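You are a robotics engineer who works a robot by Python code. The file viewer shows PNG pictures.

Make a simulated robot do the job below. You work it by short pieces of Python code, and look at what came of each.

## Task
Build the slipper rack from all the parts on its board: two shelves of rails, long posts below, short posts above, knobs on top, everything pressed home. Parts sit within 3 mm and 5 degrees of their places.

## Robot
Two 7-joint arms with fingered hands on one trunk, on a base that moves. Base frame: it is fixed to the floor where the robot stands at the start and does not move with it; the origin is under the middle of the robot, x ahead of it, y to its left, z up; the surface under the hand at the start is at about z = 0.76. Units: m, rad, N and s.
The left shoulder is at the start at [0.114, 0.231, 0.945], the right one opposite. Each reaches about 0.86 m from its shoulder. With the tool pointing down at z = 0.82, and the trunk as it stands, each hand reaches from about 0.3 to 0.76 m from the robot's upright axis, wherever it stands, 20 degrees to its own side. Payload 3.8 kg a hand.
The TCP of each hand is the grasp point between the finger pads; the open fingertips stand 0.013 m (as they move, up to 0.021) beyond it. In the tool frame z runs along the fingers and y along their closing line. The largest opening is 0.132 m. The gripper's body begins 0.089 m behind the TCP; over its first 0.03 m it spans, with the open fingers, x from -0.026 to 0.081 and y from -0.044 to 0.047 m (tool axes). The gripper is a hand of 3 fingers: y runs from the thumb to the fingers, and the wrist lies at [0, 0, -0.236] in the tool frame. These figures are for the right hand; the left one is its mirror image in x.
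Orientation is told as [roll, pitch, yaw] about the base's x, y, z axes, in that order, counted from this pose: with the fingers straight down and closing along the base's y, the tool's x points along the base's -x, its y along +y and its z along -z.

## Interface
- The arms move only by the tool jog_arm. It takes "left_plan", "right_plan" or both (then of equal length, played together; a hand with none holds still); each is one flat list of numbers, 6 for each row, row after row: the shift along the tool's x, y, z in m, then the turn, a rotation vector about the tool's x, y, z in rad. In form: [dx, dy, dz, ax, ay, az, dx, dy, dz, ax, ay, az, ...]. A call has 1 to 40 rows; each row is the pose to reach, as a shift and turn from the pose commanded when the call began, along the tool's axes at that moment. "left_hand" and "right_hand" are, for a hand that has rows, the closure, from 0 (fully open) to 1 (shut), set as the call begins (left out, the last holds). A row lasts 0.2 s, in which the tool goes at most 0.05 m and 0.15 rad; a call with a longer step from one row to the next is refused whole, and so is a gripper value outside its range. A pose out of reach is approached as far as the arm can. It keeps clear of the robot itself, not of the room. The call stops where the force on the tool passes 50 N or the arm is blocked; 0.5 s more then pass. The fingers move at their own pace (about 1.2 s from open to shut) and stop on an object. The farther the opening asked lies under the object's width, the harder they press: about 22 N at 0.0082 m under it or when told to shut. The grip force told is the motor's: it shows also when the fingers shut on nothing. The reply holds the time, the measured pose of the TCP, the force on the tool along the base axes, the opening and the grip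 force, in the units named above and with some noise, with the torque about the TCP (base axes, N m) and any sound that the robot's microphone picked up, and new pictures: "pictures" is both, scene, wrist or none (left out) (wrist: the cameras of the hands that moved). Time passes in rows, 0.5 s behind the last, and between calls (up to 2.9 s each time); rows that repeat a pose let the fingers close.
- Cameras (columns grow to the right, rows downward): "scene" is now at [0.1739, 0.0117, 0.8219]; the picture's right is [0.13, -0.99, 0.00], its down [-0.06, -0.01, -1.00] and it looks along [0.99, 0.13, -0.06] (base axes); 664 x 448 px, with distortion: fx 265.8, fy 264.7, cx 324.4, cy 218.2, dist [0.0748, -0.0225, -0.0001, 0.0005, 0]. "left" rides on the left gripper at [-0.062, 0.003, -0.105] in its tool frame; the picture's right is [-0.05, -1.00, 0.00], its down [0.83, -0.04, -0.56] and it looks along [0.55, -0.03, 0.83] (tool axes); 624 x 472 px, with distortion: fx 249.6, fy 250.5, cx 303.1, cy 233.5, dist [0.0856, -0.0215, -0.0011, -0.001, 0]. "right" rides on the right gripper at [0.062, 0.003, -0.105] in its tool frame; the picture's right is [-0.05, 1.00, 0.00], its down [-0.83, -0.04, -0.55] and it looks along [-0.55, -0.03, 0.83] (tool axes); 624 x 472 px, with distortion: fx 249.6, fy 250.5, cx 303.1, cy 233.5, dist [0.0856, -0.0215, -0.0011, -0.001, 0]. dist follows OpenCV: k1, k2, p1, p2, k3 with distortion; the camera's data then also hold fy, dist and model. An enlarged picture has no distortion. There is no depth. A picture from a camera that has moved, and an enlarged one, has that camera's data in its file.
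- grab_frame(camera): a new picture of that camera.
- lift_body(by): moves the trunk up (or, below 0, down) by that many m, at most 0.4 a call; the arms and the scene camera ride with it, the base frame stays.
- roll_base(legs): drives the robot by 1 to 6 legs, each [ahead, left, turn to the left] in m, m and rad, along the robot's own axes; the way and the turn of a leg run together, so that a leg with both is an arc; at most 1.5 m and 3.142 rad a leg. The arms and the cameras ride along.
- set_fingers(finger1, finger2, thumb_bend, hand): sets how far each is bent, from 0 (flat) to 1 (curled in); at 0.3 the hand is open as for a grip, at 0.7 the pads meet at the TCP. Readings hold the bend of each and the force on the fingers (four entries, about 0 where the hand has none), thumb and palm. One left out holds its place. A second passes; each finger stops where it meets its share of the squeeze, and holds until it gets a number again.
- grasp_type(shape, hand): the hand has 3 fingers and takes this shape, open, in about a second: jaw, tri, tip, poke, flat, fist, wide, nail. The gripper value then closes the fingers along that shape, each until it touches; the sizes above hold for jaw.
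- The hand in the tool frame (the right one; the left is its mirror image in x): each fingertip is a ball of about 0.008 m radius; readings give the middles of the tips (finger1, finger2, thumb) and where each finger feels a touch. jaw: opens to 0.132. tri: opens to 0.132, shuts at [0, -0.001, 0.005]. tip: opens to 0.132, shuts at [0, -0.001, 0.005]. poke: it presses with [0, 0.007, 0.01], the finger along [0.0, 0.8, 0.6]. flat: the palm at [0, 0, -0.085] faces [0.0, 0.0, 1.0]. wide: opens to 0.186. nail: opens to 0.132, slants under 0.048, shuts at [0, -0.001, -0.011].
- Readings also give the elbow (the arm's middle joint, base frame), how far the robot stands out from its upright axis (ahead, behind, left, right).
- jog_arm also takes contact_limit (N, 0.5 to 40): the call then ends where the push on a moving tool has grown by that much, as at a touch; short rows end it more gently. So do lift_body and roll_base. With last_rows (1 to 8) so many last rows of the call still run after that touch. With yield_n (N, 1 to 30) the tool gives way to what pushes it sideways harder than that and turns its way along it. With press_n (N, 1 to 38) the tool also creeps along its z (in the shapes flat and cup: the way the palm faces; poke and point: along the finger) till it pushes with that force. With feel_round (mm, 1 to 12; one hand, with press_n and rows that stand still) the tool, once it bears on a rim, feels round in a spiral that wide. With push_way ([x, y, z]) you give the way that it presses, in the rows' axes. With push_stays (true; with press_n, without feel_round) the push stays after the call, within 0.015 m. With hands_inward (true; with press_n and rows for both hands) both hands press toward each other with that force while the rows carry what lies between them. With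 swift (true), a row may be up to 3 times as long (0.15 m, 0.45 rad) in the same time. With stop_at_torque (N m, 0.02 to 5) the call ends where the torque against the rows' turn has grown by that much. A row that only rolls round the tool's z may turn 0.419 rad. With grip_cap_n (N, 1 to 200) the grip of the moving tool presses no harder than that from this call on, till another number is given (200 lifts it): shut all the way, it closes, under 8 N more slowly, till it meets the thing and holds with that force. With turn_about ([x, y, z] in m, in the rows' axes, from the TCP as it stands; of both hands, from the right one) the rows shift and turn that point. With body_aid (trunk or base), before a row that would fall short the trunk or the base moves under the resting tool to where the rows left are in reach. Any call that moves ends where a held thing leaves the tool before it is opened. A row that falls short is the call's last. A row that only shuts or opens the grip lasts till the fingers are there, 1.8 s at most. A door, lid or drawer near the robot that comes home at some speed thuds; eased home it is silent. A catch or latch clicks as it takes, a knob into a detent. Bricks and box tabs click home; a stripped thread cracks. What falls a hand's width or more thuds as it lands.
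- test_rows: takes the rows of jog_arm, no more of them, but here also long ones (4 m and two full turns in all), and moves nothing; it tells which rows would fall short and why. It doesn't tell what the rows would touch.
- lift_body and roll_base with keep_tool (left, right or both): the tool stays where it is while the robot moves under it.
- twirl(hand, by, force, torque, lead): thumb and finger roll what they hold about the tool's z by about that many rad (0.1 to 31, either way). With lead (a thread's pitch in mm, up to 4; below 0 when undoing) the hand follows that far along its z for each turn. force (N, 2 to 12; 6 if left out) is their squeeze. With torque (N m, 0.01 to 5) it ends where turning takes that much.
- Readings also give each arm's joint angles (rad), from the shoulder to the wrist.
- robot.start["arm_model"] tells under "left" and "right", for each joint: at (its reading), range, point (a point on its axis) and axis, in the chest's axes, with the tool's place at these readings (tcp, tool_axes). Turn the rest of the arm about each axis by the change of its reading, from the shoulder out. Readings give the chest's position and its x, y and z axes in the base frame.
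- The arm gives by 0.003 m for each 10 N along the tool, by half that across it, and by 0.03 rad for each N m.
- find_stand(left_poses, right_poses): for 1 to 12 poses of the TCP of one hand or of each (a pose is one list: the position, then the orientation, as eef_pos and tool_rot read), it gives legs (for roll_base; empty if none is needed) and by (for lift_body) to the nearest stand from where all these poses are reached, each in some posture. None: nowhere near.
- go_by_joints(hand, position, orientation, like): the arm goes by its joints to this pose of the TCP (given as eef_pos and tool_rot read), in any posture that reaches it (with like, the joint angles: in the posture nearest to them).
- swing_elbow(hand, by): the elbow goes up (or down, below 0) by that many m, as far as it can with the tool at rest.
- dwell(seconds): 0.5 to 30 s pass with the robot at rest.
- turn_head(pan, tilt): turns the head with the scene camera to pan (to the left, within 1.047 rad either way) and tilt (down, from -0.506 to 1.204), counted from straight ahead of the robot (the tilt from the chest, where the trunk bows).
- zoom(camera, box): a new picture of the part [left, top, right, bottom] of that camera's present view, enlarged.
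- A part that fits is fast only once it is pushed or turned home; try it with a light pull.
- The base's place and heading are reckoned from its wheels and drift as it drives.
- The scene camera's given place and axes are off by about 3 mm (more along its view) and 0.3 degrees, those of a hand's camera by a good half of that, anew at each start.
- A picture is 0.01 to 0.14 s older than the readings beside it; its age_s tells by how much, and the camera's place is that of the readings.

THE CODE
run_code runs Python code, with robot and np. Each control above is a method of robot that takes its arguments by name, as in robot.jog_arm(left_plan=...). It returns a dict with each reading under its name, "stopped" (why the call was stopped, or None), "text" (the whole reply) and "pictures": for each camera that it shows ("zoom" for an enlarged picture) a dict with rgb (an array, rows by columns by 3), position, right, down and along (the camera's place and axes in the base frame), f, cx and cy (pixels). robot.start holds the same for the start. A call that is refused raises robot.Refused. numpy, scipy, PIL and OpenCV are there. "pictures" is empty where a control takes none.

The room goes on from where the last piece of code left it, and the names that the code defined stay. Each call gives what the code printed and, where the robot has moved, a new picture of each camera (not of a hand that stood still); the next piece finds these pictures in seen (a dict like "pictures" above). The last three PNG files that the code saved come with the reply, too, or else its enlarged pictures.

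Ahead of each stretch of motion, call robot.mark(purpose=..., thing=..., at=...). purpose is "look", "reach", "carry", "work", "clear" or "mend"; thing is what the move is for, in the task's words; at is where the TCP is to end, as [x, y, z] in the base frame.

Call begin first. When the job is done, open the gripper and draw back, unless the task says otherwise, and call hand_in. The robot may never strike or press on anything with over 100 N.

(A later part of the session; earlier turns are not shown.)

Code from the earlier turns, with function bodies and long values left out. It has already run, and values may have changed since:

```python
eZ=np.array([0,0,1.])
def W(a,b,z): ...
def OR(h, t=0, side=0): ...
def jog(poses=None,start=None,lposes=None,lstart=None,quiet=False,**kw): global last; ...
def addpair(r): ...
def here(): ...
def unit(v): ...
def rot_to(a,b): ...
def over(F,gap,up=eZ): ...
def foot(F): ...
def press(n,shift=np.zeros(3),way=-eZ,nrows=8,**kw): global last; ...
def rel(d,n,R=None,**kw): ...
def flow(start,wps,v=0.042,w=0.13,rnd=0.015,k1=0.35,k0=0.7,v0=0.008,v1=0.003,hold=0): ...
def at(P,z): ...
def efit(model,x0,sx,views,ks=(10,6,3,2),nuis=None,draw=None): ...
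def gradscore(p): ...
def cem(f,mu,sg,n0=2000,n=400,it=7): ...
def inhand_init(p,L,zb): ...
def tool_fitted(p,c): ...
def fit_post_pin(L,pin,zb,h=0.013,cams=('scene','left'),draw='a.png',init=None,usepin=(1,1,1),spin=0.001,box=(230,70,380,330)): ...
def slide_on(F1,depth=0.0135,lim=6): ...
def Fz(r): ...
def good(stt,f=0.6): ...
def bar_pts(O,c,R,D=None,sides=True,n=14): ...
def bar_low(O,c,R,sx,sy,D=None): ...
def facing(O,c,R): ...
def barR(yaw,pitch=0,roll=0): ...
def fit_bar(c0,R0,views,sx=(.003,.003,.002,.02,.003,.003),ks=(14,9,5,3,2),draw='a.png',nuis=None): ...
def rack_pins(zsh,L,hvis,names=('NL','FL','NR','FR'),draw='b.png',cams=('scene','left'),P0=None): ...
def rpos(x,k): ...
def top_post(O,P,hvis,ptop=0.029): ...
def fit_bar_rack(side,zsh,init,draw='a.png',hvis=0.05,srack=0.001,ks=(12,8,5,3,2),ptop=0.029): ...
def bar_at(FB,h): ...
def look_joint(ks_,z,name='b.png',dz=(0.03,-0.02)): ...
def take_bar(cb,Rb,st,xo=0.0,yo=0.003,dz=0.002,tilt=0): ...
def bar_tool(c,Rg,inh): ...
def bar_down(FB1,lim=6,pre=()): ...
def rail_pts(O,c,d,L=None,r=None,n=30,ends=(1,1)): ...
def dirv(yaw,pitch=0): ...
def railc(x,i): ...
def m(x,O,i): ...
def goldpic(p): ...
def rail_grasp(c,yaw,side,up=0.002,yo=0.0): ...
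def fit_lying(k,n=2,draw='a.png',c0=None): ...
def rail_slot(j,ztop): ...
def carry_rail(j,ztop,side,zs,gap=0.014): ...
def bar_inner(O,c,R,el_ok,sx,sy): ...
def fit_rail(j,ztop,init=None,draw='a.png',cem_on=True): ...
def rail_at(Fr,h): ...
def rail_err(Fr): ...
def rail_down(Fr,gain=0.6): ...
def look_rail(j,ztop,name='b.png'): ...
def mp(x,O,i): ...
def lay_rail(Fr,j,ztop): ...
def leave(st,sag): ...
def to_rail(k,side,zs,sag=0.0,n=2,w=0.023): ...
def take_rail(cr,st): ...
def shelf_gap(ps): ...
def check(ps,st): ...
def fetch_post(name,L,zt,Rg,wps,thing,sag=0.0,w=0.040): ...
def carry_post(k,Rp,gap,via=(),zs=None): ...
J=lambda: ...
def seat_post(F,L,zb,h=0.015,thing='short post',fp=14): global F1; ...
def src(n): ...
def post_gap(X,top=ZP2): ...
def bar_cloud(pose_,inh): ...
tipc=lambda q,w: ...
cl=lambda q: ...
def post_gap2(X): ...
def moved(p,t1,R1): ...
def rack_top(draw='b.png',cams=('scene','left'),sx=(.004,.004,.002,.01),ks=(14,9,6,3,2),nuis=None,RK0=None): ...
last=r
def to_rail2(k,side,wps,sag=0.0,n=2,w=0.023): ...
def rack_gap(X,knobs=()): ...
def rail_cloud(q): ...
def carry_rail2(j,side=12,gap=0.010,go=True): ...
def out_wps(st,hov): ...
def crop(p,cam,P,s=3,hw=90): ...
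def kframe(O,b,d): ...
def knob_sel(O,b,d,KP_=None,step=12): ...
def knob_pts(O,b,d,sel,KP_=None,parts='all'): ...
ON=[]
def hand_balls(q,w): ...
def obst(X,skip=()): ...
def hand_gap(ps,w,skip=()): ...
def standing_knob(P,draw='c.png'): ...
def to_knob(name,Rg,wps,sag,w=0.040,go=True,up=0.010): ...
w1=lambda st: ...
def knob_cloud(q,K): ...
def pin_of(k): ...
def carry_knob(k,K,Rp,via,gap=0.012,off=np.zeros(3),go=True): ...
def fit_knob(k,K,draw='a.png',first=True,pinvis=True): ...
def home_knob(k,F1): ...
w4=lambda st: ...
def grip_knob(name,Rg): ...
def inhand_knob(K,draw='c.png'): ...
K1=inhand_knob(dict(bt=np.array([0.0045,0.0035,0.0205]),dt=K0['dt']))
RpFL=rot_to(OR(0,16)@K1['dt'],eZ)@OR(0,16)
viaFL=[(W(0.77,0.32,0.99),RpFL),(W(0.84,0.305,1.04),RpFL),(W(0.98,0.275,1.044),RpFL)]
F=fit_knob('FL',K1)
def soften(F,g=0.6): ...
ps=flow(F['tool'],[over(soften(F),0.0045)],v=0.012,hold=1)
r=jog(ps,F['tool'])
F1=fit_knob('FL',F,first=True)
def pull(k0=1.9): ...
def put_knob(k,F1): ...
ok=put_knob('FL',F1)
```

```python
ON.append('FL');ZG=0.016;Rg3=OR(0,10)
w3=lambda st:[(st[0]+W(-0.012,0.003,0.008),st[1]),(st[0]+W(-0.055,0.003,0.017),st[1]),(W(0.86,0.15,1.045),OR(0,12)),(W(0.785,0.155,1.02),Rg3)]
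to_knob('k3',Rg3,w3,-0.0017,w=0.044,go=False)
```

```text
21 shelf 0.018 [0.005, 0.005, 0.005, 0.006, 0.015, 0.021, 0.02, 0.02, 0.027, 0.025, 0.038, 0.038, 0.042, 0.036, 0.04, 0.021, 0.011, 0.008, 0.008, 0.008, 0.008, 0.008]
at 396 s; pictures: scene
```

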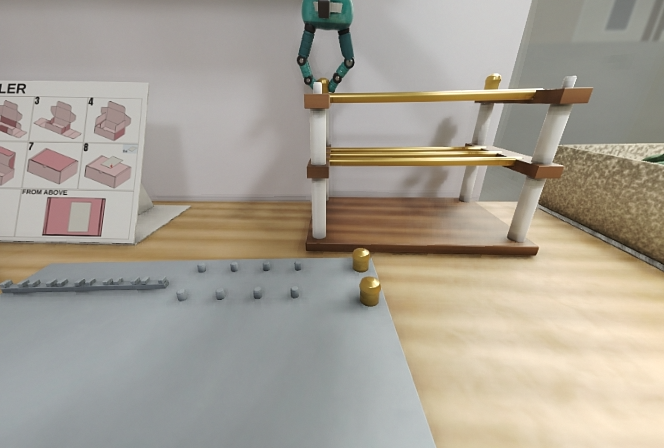

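```python
b,st=to_knob('k3',Rg3,w3,-0.0017,w=0.044)
print(st[1].T@(b+ZG*eZ-st[0]),last['right_finger forces'])
```

```text
21 shelf 0.018 [0.005, 0.005, 0.005, 0.006, 0.015, 0.021, 0.02, 0.02, 0.027, 0.025, 0.038, 0.038, 0.042, 0.036, 0.04, 0.021, 0.011, 0.008, 0.008, 0.008, 0.008, 0.008]
t 400.9 stop: None | TCP [0.7871 0.1612 0.798 ] rpy [ 0.2 -9.9 -0.1] F [-0.1 -0.7 -0.2] T [-0.01 -0.01 -0.02] w 0.0441 g 0.0 elb [ 0.79 -0.12  1.13]
   > right joints allow a turn about the tool's z of: [2.793, -3.316]
   > stops so far: 1
knob [0.789  0.1617 0.7684] off mm [ 0.2 -0.5  0.9] [0.0002 0.     0.0002] ['45/52']
[0.0009 0.0017 0.0144] [0.0, 0.0, 0.1, 0.0, 0.0, 0.0]
at 401 s; pictures: scene, right, c.png
```

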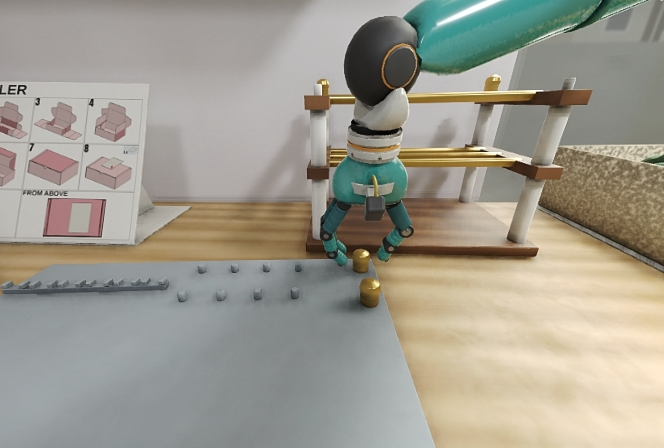

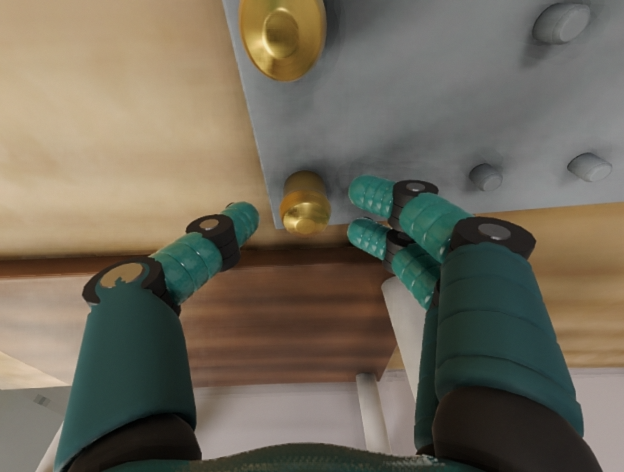

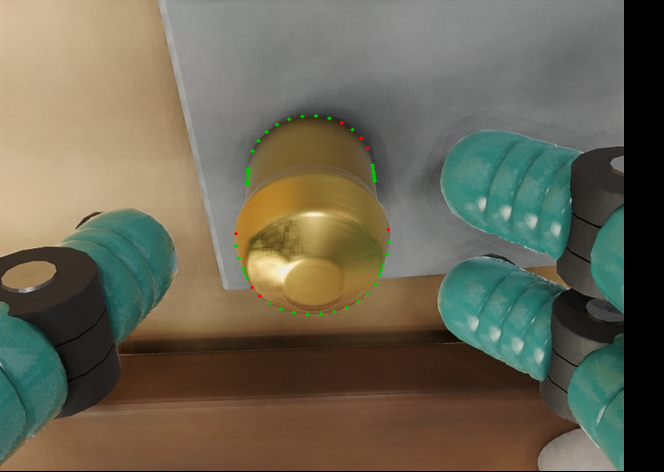

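```python
K0=grip_knob('k3',Rg3)
K1=inhand_knob(dict(bt=Rg3.T@(-ZG*eZ)+np.array([0,0.0025,0.0045]),dt=K0['dt']));print(K0,K1)
RpNL=rot_to(Rg3@K1['dt'],eZ)@Rg3;viaNL=[(W(0.79,0.18,1.0),RpNL),(W(0.805,0.195,1.056),RpNL)]
carry_knob('NL',K1,RpNL,viaNL,gap=0.008,off=W(-0.008,-0.004,0),go=False)
```

```text
knob [0.789  0.1617 0.7684] off mm [ 0.2 -0.5  0.9] [0.0002 0.     0.0002] ['44/52']
in tool [0.0009 0.0017 0.0144]
t 401.7 stop: None | TCP [0.7877 0.1602 0.789 ] rpy [ 0.2 -9.9 -0.1] F [-0.4  0.1  0.3] T [ 0.    0.02 -0.04] w 0.0441 g 0.0 elb [ 0.79 -0.12  1.13]
   > right joints allow a turn about the tool's z of: [2.793, -3.316]
   > stops so far: 1
knob [0.7901 0.1631 0.7673] off mm [ 1.3  0.9 -0.2] [0.0002 0.     0.0002] ['44/52']
in tool [-0.0007  0.0022  0.0057] [0.0, 0.0, 0.1, 0.0, 0.0, 0.0]
t 404.1 stop: None | TCP [0.7887 0.1613 0.7885] rpy [ 0.3 -9.9 -0.1] F [-0.3 -0.6  0.8] T [-0.02  0.    0.05] w 0.0161 g 21.5 elb [ 0.79 -0.11  1.13]
   > right joints allow a turn about the tool's z of: [2.793, -3.316]
   > stops so far: 1
   tips [[0.012, 0.018, 0.0051], [-0.0129, 0.0175, 0.0051], [-0.0001, -0.013, 0.0024]] [11.2, 9.2, 0.0, 0.0, 18.9, 0.0]
knob [0.7902 0.1674 0.7671] off mm [ 1.3  5.2 -0.4] [0.0004 0.0001 0.0004] ['26/52']
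foot [0.7892 0.1661 0.7697] lean [-4.8  2.9] [1.  0.4] ['29/52', '36/56', '22/56']
{'bt': array([0.0008, 0.0053, 0.021 ]), 'dt': array([-0.1721,  0.0036, -0.9851])} {'bt': array([0.0012, 0.0042, 0.0189]), 'dt': array([-0.0885,  0.0548, -0.9946])}
15 shelf 0.021 hand [0.039, 0.039, 0.04, 0.041, 0.035, 0.038, 0.033, 0.031, 0.034, 0.028, 0.018, 0.014, 0.013, 0.013, 0.013] knob [0.047, 0.047, 0.047, 0.052, 0.062, 0.052, 0.062, 0.044, 0.036, 0.029, 0.017, 0.01, 0.009, 0.008, 0.008]
at 404 s; pictures: scene, right, c.png
```

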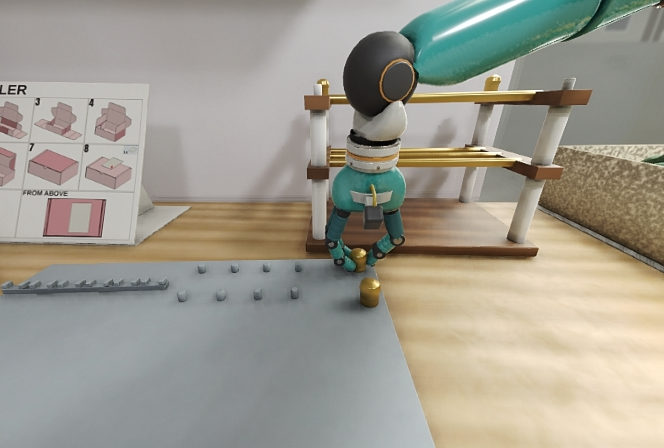

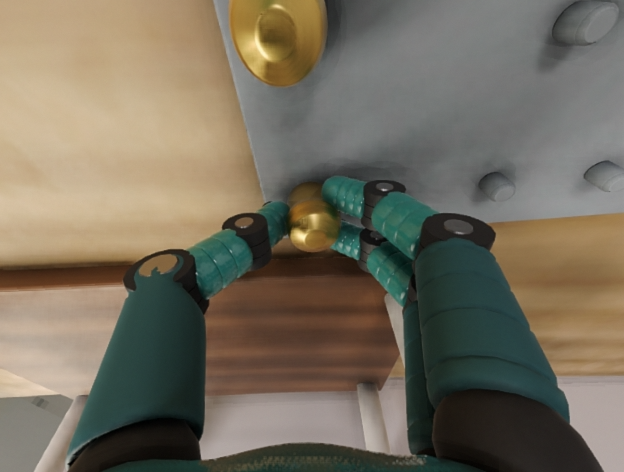

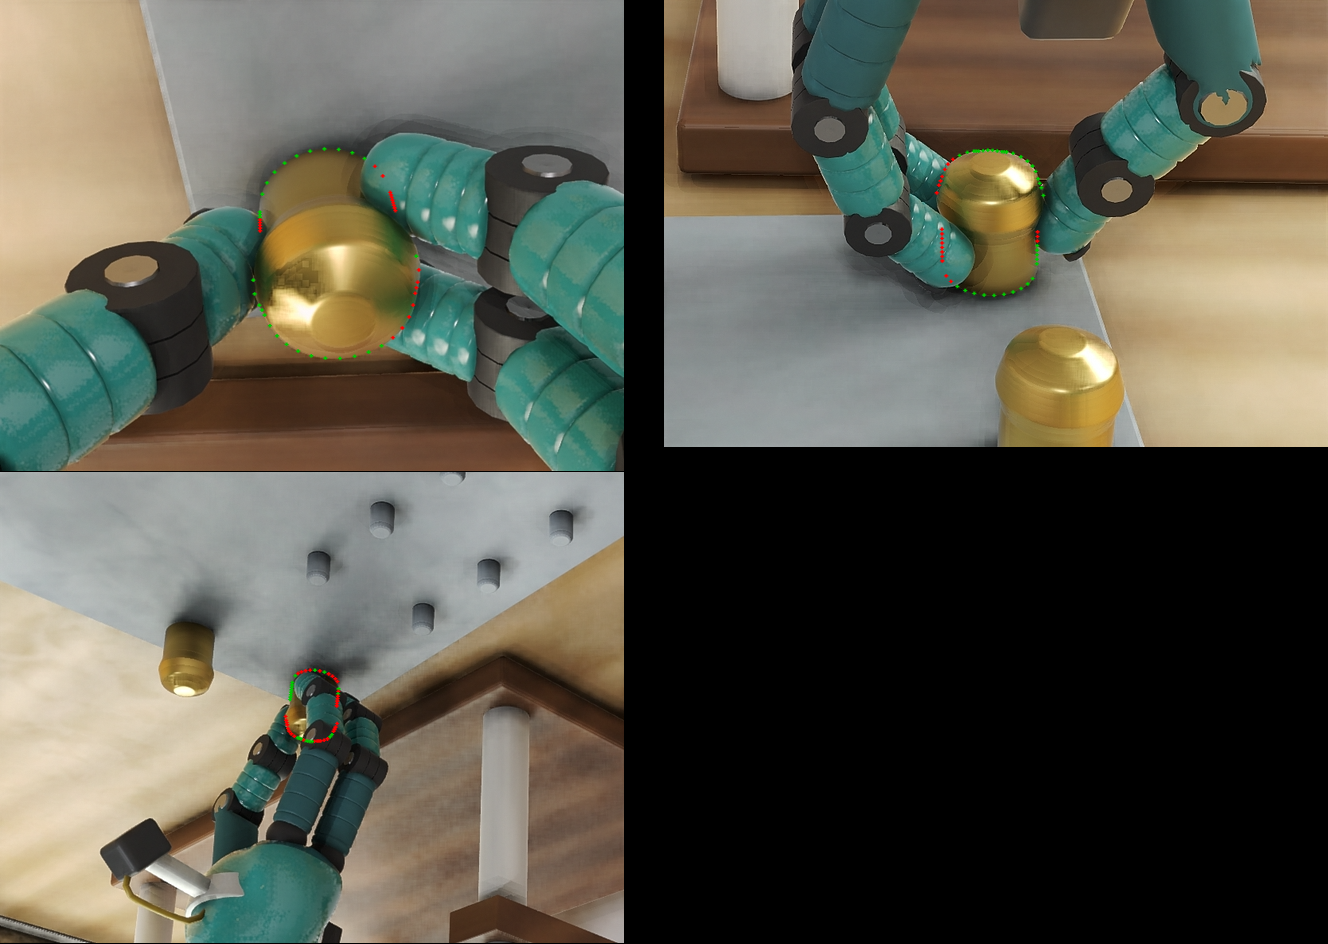

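```python
K1['bt']=K1['bt']+np.array([0,0,0.001])
viaNL=[(W(0.785,0.178,1.0),RpNL),(W(0.803,0.195,1.057),RpNL)]
carry_knob('NL',K1,RpNL,viaNL,gap=0.008,off=W(-0.008,-0.004,0))
F=fit_knob('NL',K1)
```

```text
16 shelf 0.02 hand [0.039, 0.039, 0.04, 0.041, 0.036, 0.04, 0.037, 0.036, 0.036, 0.03, 0.019, 0.015, 0.014, 0.014, 0.014, 0.014] knob [0.047, 0.047, 0.047, 0.052, 0.063, 0.055, 0.065, 0.049, 0.038, 0.03, 0.018, 0.01, 0.009, 0.008, 0.008, 0.008]
t 407.4 stop: None | TCP [0.8596 0.2195 1.0489] rpy [ 2.8 -5.3 -0.2] F [1.3 0.2 0.7] T [-0.    0.04  0.02] w 0.0157 g 22.7 elb [ 0.8  -0.08  1.2 ]
   > right joints allow a turn about the tool's z of: [2.967, -2.967]
   > stops so far: 1
[[0.0117, 0.0153, 0.005], [-0.0124, 0.0154, 0.0041], [-0.0002, -0.0132, 0.0035]] [12.2, 10.5, 0.0, 0.1, 18.6, 0.0]
foot [0.8598 0.2235 1.0302] lean [-2.09 -1.01] pin [0.8666 0.2275 1.0213] foot-pin mm [-6.79 -4.04  8.89] sd [0.67 0.6  0.51] [0.54 0.33] ['45/92', '77/91', '94/123'] hand err [-0.4 -0.7  0.6] bar [0.07 0.02]
at 407 s; pictures: scene, right, a.png
```

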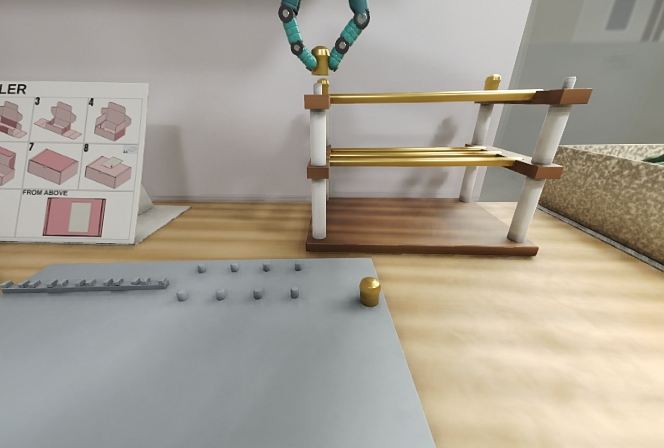

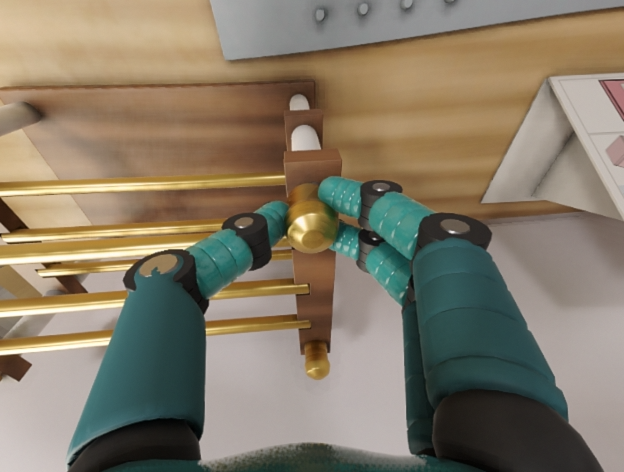

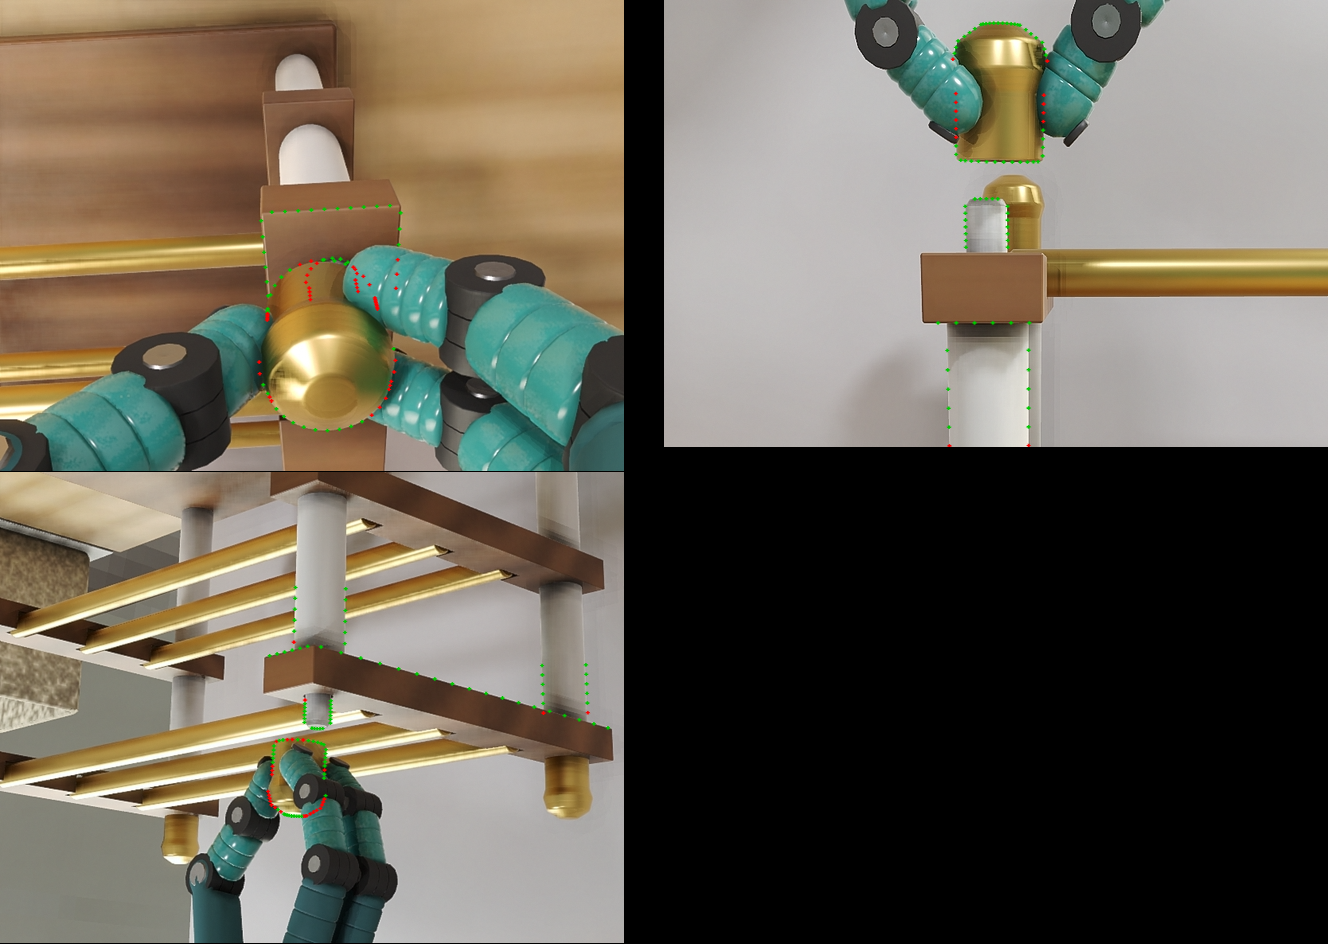

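```python
ps=flow(F['tool'],[over(soften(F),0.004)],v=0.012,hold=1);print(shelf_gap(ps));check(ps,F['tool'])
r=jog(ps,F['tool']);addpair(r)
F1=fit_knob('NL',F,first=True)
```

```text
0.019401219959174598
t 408.1 stop: None | TCP [0.8663 0.2241 1.0433] rpy [ 2.3 -4.  -0.3] F [ 0.5  0.1 -0.4] T [ 0.01 -0.01  0.04] w 0.0157 g 21.8 elb [ 0.8  -0.07  1.2 ]
   > right joints allow a turn about the tool's z of: [2.967, -2.793]
   > stops so far: 1
foot [0.8667 0.2278 1.0247] lean [-1.12 -0.6 ] pin [0.8667 0.2275 1.0213] foot-pin mm [0.09 0.3  3.33] sd [0.68 0.61 0.51] [0.54 0.35] ['41/74', '75/91', '91/123'] hand err [ 0.4 -0.3  0.3] bar [-0.15  0.1 ]
at 408 s; pictures: scene, right, a.png
```

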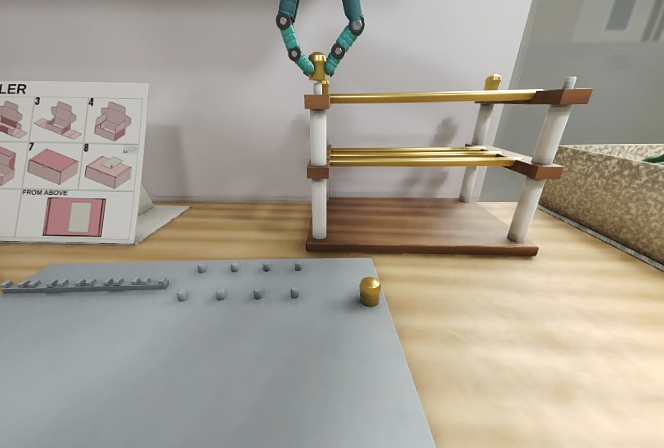

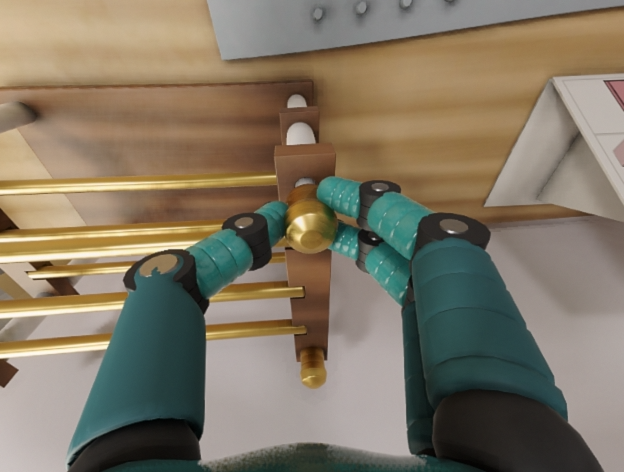

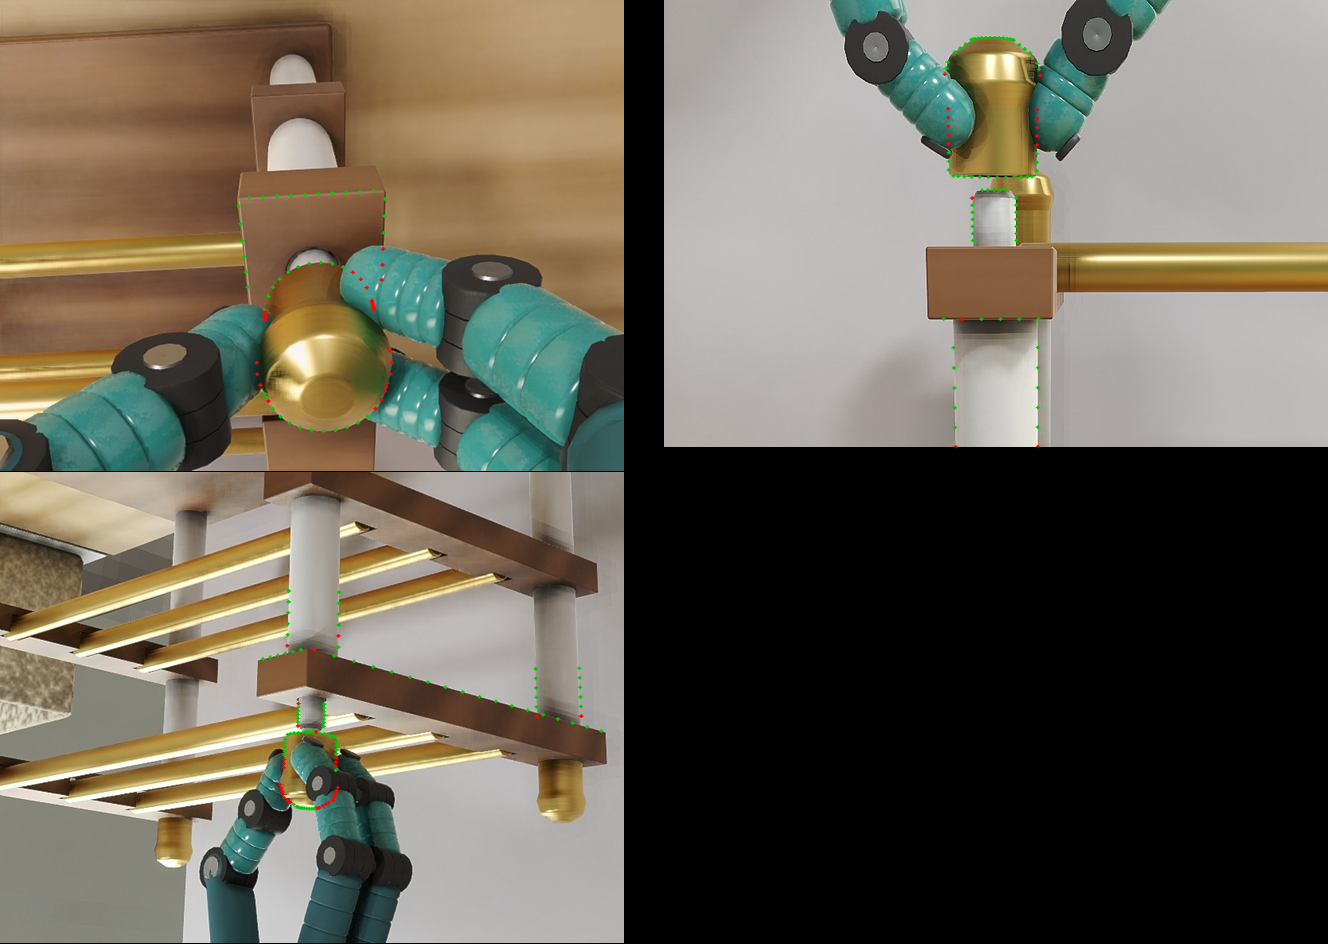

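```python
ok=put_knob('NL',F1);print(ok)
```

```text
t 410.3 stop: None | TCP [0.8663 0.2231 1.0263] rpy [ 2.1 -3.4 -0.1] F [-0.   0.6  1.8] T [ 0.01  0.03 -0.02] w 0.015 g 21.3 elb [ 0.8  -0.07  1.2 ]
   > right joints allow a turn about the tool's z of: [2.967, -2.793]
   > stops so far: 1
foot [0.8663 0.2274 1.0086] lean [ 1.85 -1.69] pin [0.8668 0.2273 1.0214] foot-pin mm [ -0.52   0.12 -12.79] sd [0.69 0.61 0.52] [0.67 0.4 ] ['38/74', '56/72', '68/104'] hand err [ 1.2 -0.8 -0. ] bar [-0.15  0.46]
t 411.4 stop: None | TCP [0.8656 0.2235 1.0243] rpy [ 2.3 -3.6 -0.3] F [ 1.1  1.3 12.5] T [-0.02  0.05 -0.02] w 0.0154 g 21.7 elb [ 0.8  -0.07  1.2 ]
   > right joints allow a turn about the tool's z of: [2.967, -2.793]
   > heard: snap
   > stops so far: 1
   mean F [1.24, 0.49, 8.26] moved mm [-0.4  0.9 -2.6] fingers [13.1, 13.8, 0.1, 0.1, 19.7, 0.0]
foot [0.8675 0.2276 1.0076] lean [-1.15 -0.32] pin [0.8675 0.2276 1.0212] foot-pin mm [ -0.07  -0.01 -13.65] sd [0.7  0.61 0.51] [0.53 0.39] ['36/74', '52/72', '70/104'] hand err [-0.6 -0.2  1.1] bar [0.08 0.5 ]
t 412.5 stop: None | TCP [0.8654 0.2237 1.0254] rpy [ 2.1 -3.3 -0.2] F [ 0.4  2.5 -1. ] T [-0.02  0.02 -0.01] w 0.0151 g 21.8 elb [ 0.8  -0.07  1.2 ]
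   > right joints allow a turn about the tool's z of: [2.967, -2.793]
   > stops so far: 1
t 413.0 stop: None | TCP [0.8654 0.2239 1.0256] rpy [ 1.9 -3.3 -0.1] F [ 0.4  1.5 -3.9] T [-0.04  0.01  0.  ] w 0.015 g 22.2 elb [ 0.8  -0.07  1.19]
   > right joints allow a turn about the tool's z of: [2.967, -2.793]
   > stops so far: 1
foot [0.867  0.2276 1.0076] lean [-1.44 -0.2 ] pin [0.8672 0.2277 1.0213] foot-pin mm [ -0.16  -0.09 -13.68] sd [0.69 0.61 0.51] [0.5  0.35] ['37/74', '48/72', '73/104'] hand err [-1.1  0.8  0.3] bar [0.44 0.14]
pull -3.9 rise mm -0.02881900292295292
True
at 413 s; pictures: scene, right, a.png
```

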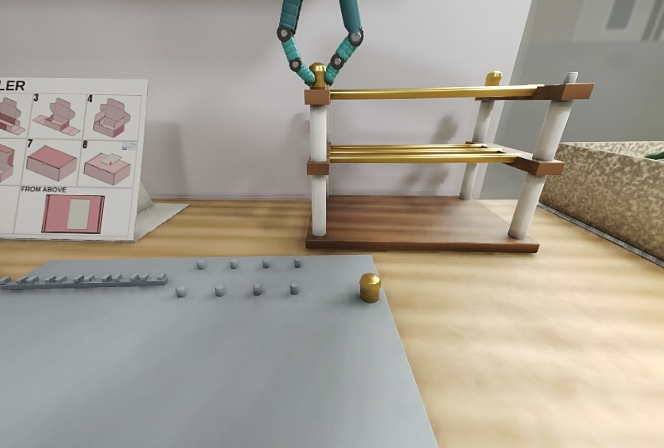

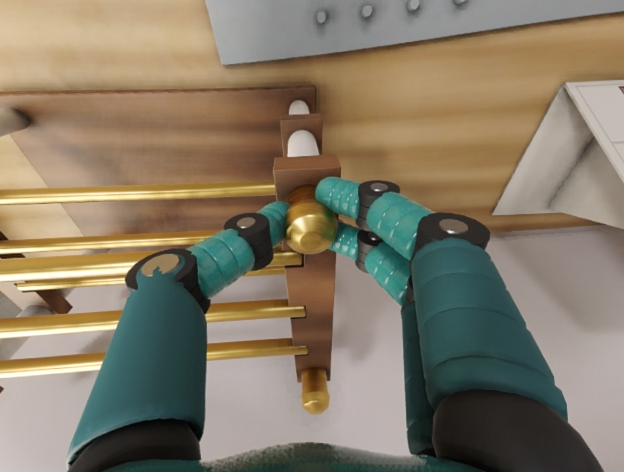

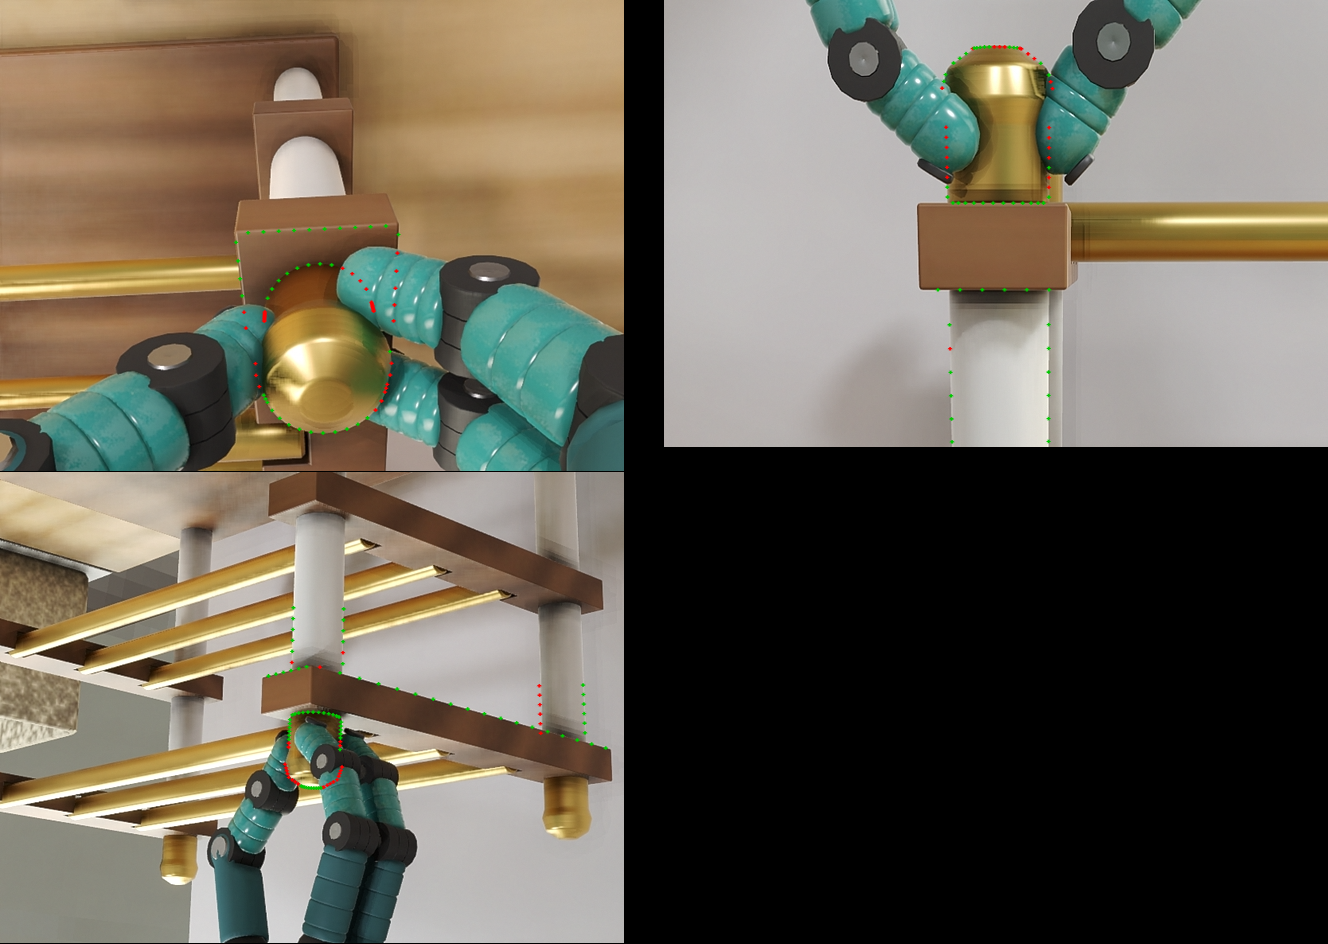

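```python
ON.append('NL');Rg2=OR(-15,1)
w2=lambda st:[(st[0]+W(-0.012,0.002,0.006),st[1]),(st[0]+W(-0.075,0.002,0.008),st[1]),(W(0.73,0.175,0.96),Rg2)]
to_knob('k2',Rg2,w2,-0.002,w=0.044,go=False)
b,st=to_knob('k2',Rg2,w2,-0.002,w=0.044)
print(st[1].T@(b+ZG*eZ-st[0]),last['right_finger forces'])
```

```text
17 shelf 0.034 [0.007, 0.007, 0.006, 0.009, 0.018, 0.04, 0.055, 0.072, 0.079, 0.075, 0.042, 0.022, 0.012, 0.008, 0.008, 0.008, 0.008, 0.008]
17 shelf 0.034 [0.007, 0.007, 0.006, 0.009, 0.018, 0.04, 0.055, 0.072, 0.079, 0.075, 0.042, 0.022, 0.012, 0.008, 0.008, 0.008, 0.008, 0.008]
t 416.5 stop: None | TCP [0.7193 0.1554 0.7977] rpy [ -0.1  -1.1 -15.4] F [ 0.1  0.1 -0.9] T [ 0.   -0.04  0.04] w 0.0447 g 0.0 elb [ 0.8  -0.11  1.14]
   > right joints allow a turn about the tool's z of: [2.269, -3.665]
   > stops so far: 1
knob [0.7188 0.159  0.7665] off mm [ 0.6  0.6 -1.1] [0.0002 0.0001 0.0003] ['45/52']
[0.0005 0.0028 0.0141] [0.0, 0.1, 0.0, 0.1, 0.0, 0.0]
at 417 s; pictures: scene, right, c.png
```

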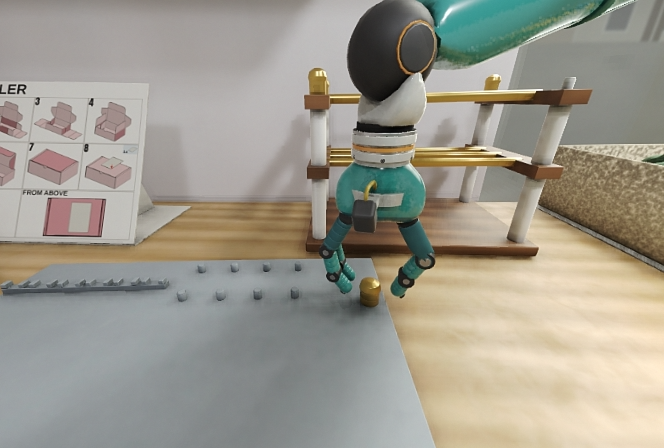

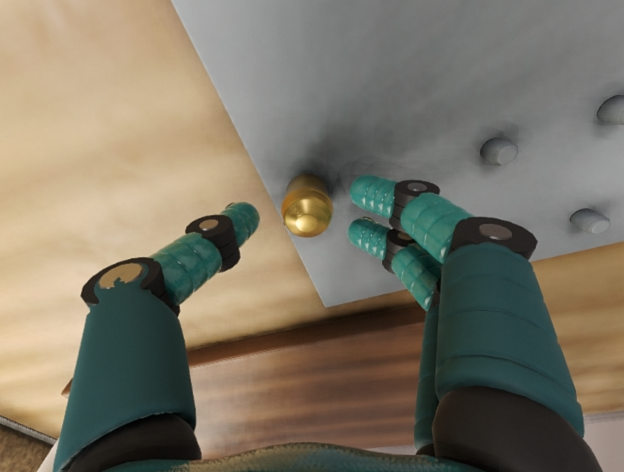

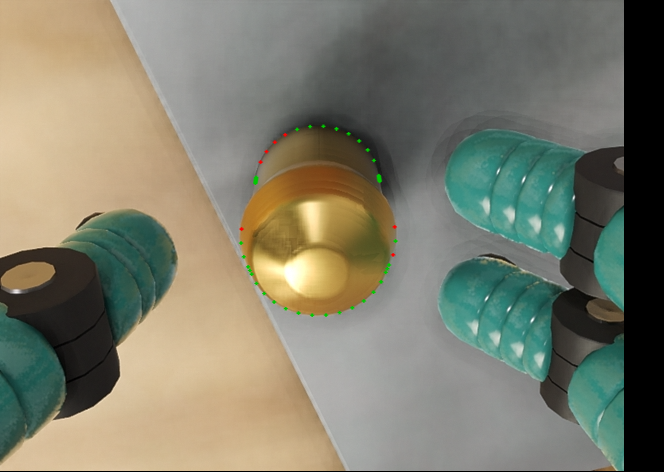

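```python
K0=grip_knob('k2',Rg2)
K1=inhand_knob(dict(bt=Rg2.T@(-ZG*eZ)+np.array([0,0.003,0.0045]),dt=K0['dt']));print(K0,K1)
RpNR=rot_to(OR(-25,1)@K1['dt'],eZ)@OR(-25,1);viaNR=[(W(0.745,0.09,0.99),RpNR),(W(0.80,-0.03,1.06),RpNR)]
carry_knob('NR',K1,RpNR,viaNR,gap=0.010,off=W(-0.003,0.003,0),go=False)
```

```text
knob [0.7187 0.159  0.7665] off mm [ 0.5  0.6 -1. ] [0.0002 0.0001 0.0003] ['45/52']
in tool [0.0006 0.0028 0.014 ]
t 417.4 stop: None | TCP [0.718  0.1575 0.7895] rpy [  0.3  -1.  -14.9] F [-0.1 -0.1  0.5] T [-0.04 -0.01 -0.04] w 0.0447 g 0.0 elb [ 0.79 -0.11  1.13]
   > right joints allow a turn about the tool's z of: [2.269, -3.665]
   > stops so far: 1
knob [0.7196 0.159  0.7673] off mm [ 1.4  0.6 -0.2] [0.0002 0.0001 0.0003] ['46/52']
in tool [-0.0009  0.0016  0.006 ] [0.0, 0.0, 0.1, 0.0, 0.0, 0.0]
t 418.9 stop: None | TCP [0.7182 0.1567 0.7898] rpy [  0.3  -1.  -14.9] F [-0.9 -0.2  0.2] T [0.01 0.01 0.  ] w 0.0184 g 18.6 elb [ 0.8  -0.11  1.13]
   > right joints allow a turn about the tool's z of: [2.269, -3.665]
   > stops so far: 1
   tips [[0.0117, 0.0177, 0.0055], [-0.0123, 0.0197, 0.005], [-0.0002, -0.017, 0.0037]] [0.7, 0.5, 0.0, 0.1, 1.2, 0.1]
knob [0.7189 0.1613 0.7673] off mm [ 0.7  2.9 -0.2] [0.0002 0.0001 0.0003] ['34/52']
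foot [0.7196 0.1606 0.7671] lean [-0.3  0.1] [0.8 0.3] ['36/52', '31/50', '33/56']
{'bt': array([0.0005, 0.004 , 0.0221]), 'dt': array([-0.0175,  0.0047, -0.9998])} {'bt': array([0.0006, 0.004 , 0.022 ]), 'dt': array([-0.0129,  0.0057, -0.9999])}
19 shelf 0.103 hand [0.091, 0.091, 0.092, 0.09, 0.089, 0.085, 0.086, 0.101, 0.1, 0.092, 0.079, 0.052, 0.036, 0.025, 0.021, 0.019, 0.018, 0.018, 0.018] knob [0.138, 0.138, 0.138, 0.138, 0.127, 0.127, 0.135, 0.143, 0.125, 0.109, 0.081, 0.047, 0.029, 0.017, 0.011, 0.01, 0.01, 0.01, 0.01]
at 419 s; pictures: scene, right, c.png
```

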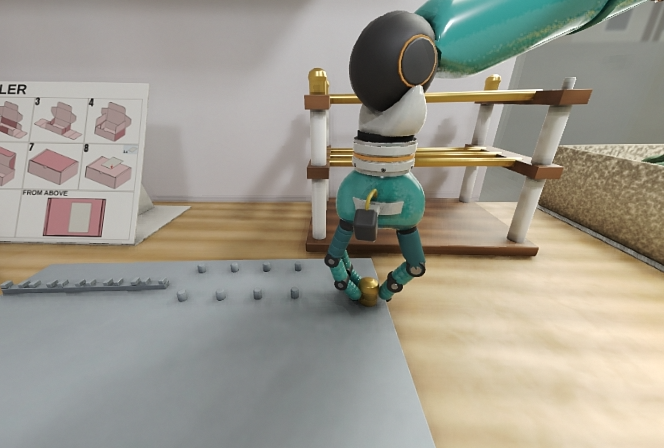

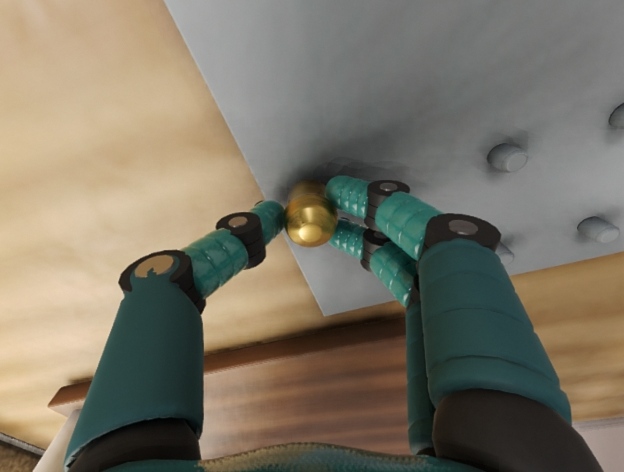

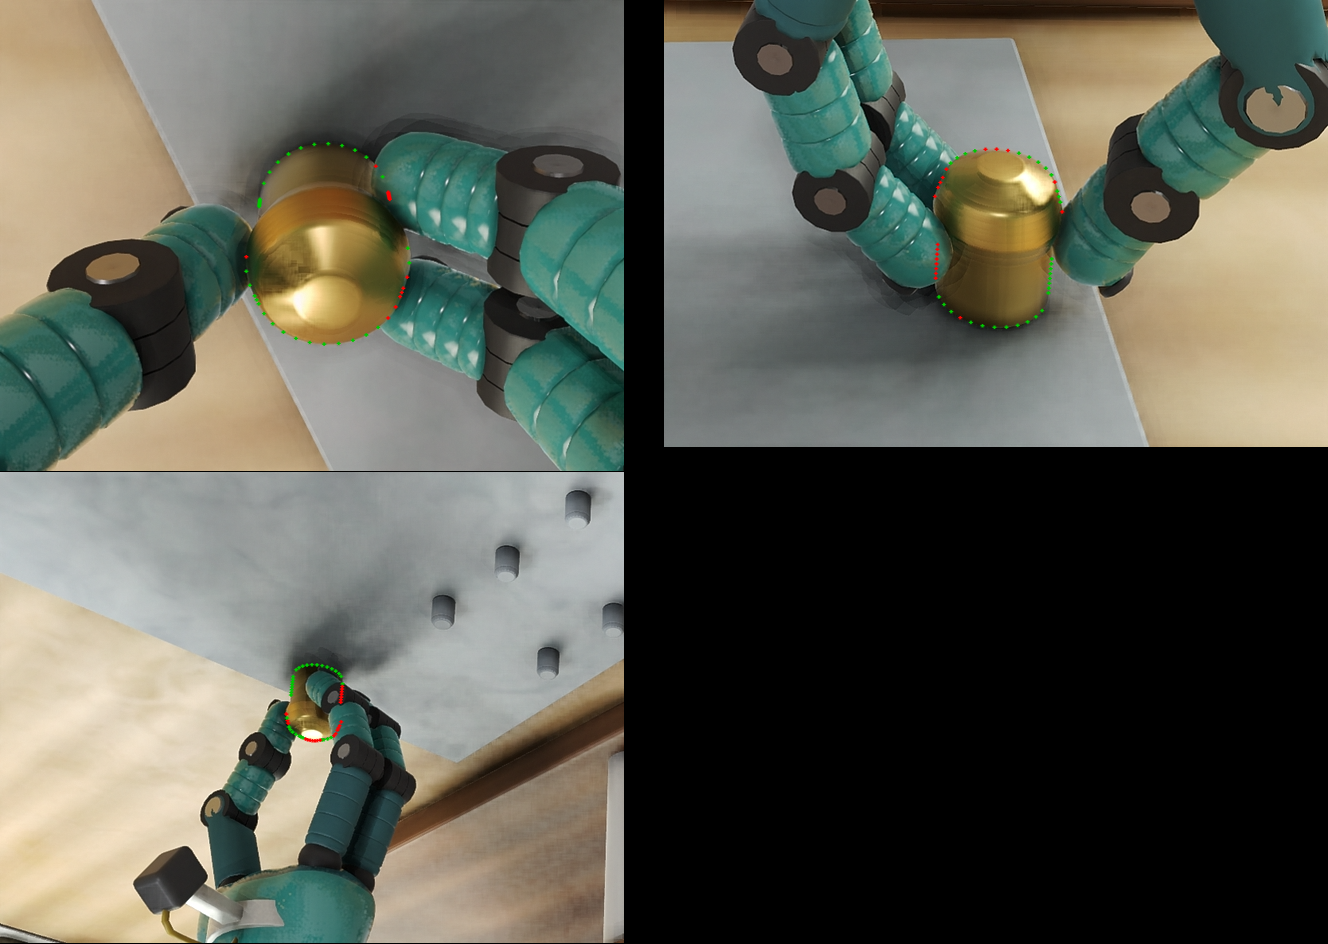

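```python
st=here();tg=(pin_of('NR')+0.010*eZ+W(-0.003,0.003,0)-RpNR@K1['bt'],RpNR)
ps=[st,st]+flow(st,[(at(st[0],0.85),st[1])]+viaNR+[tg],hold=1,rnd=0.014,v0=0.005);check(ps,st)
robot.mark(purpose='carry',thing='knob',at=list(at(tg[0],1.028)))
r=jog(ps,st);addpair(r);print(r['right_fingertips'],r['right_finger forces'])
F=fit_knob('NR',K1)
```

```text
t 423.2 stop: None | TCP [ 0.8614 -0.1053  1.0522] rpy [  0.3  -0.8 -25. ] F [-0.2  0.3  0. ] T [ 0.   -0.01 -0.01] w 0.0182 g 22.0 elb [ 0.6  -0.26  1.27]
   > right joints allow a turn about the tool's z of: [3.665, -2.618]
   > stops so far: 1
[[0.0114, 0.0152, 0.0039], [-0.0125, 0.0168, 0.0042], [0.0006, -0.0132, 0.0031]] [8.3, 10.0, 0.0, 0.1, 17.0, 0.1]
foot [ 0.8643 -0.1013  1.0326] lean [0.15 2.58] pin [ 0.8638 -0.1019  1.0215] foot-pin mm [ 0.46  0.62 11.16] sd [0.71 0.67 0.53] [0.52 0.38] ['65/92', '81/121', '66/87'] hand err [-1.   0.9  1.5] bar [-0.17  0.07]
at 423 s; pictures: scene, right, a.png
```

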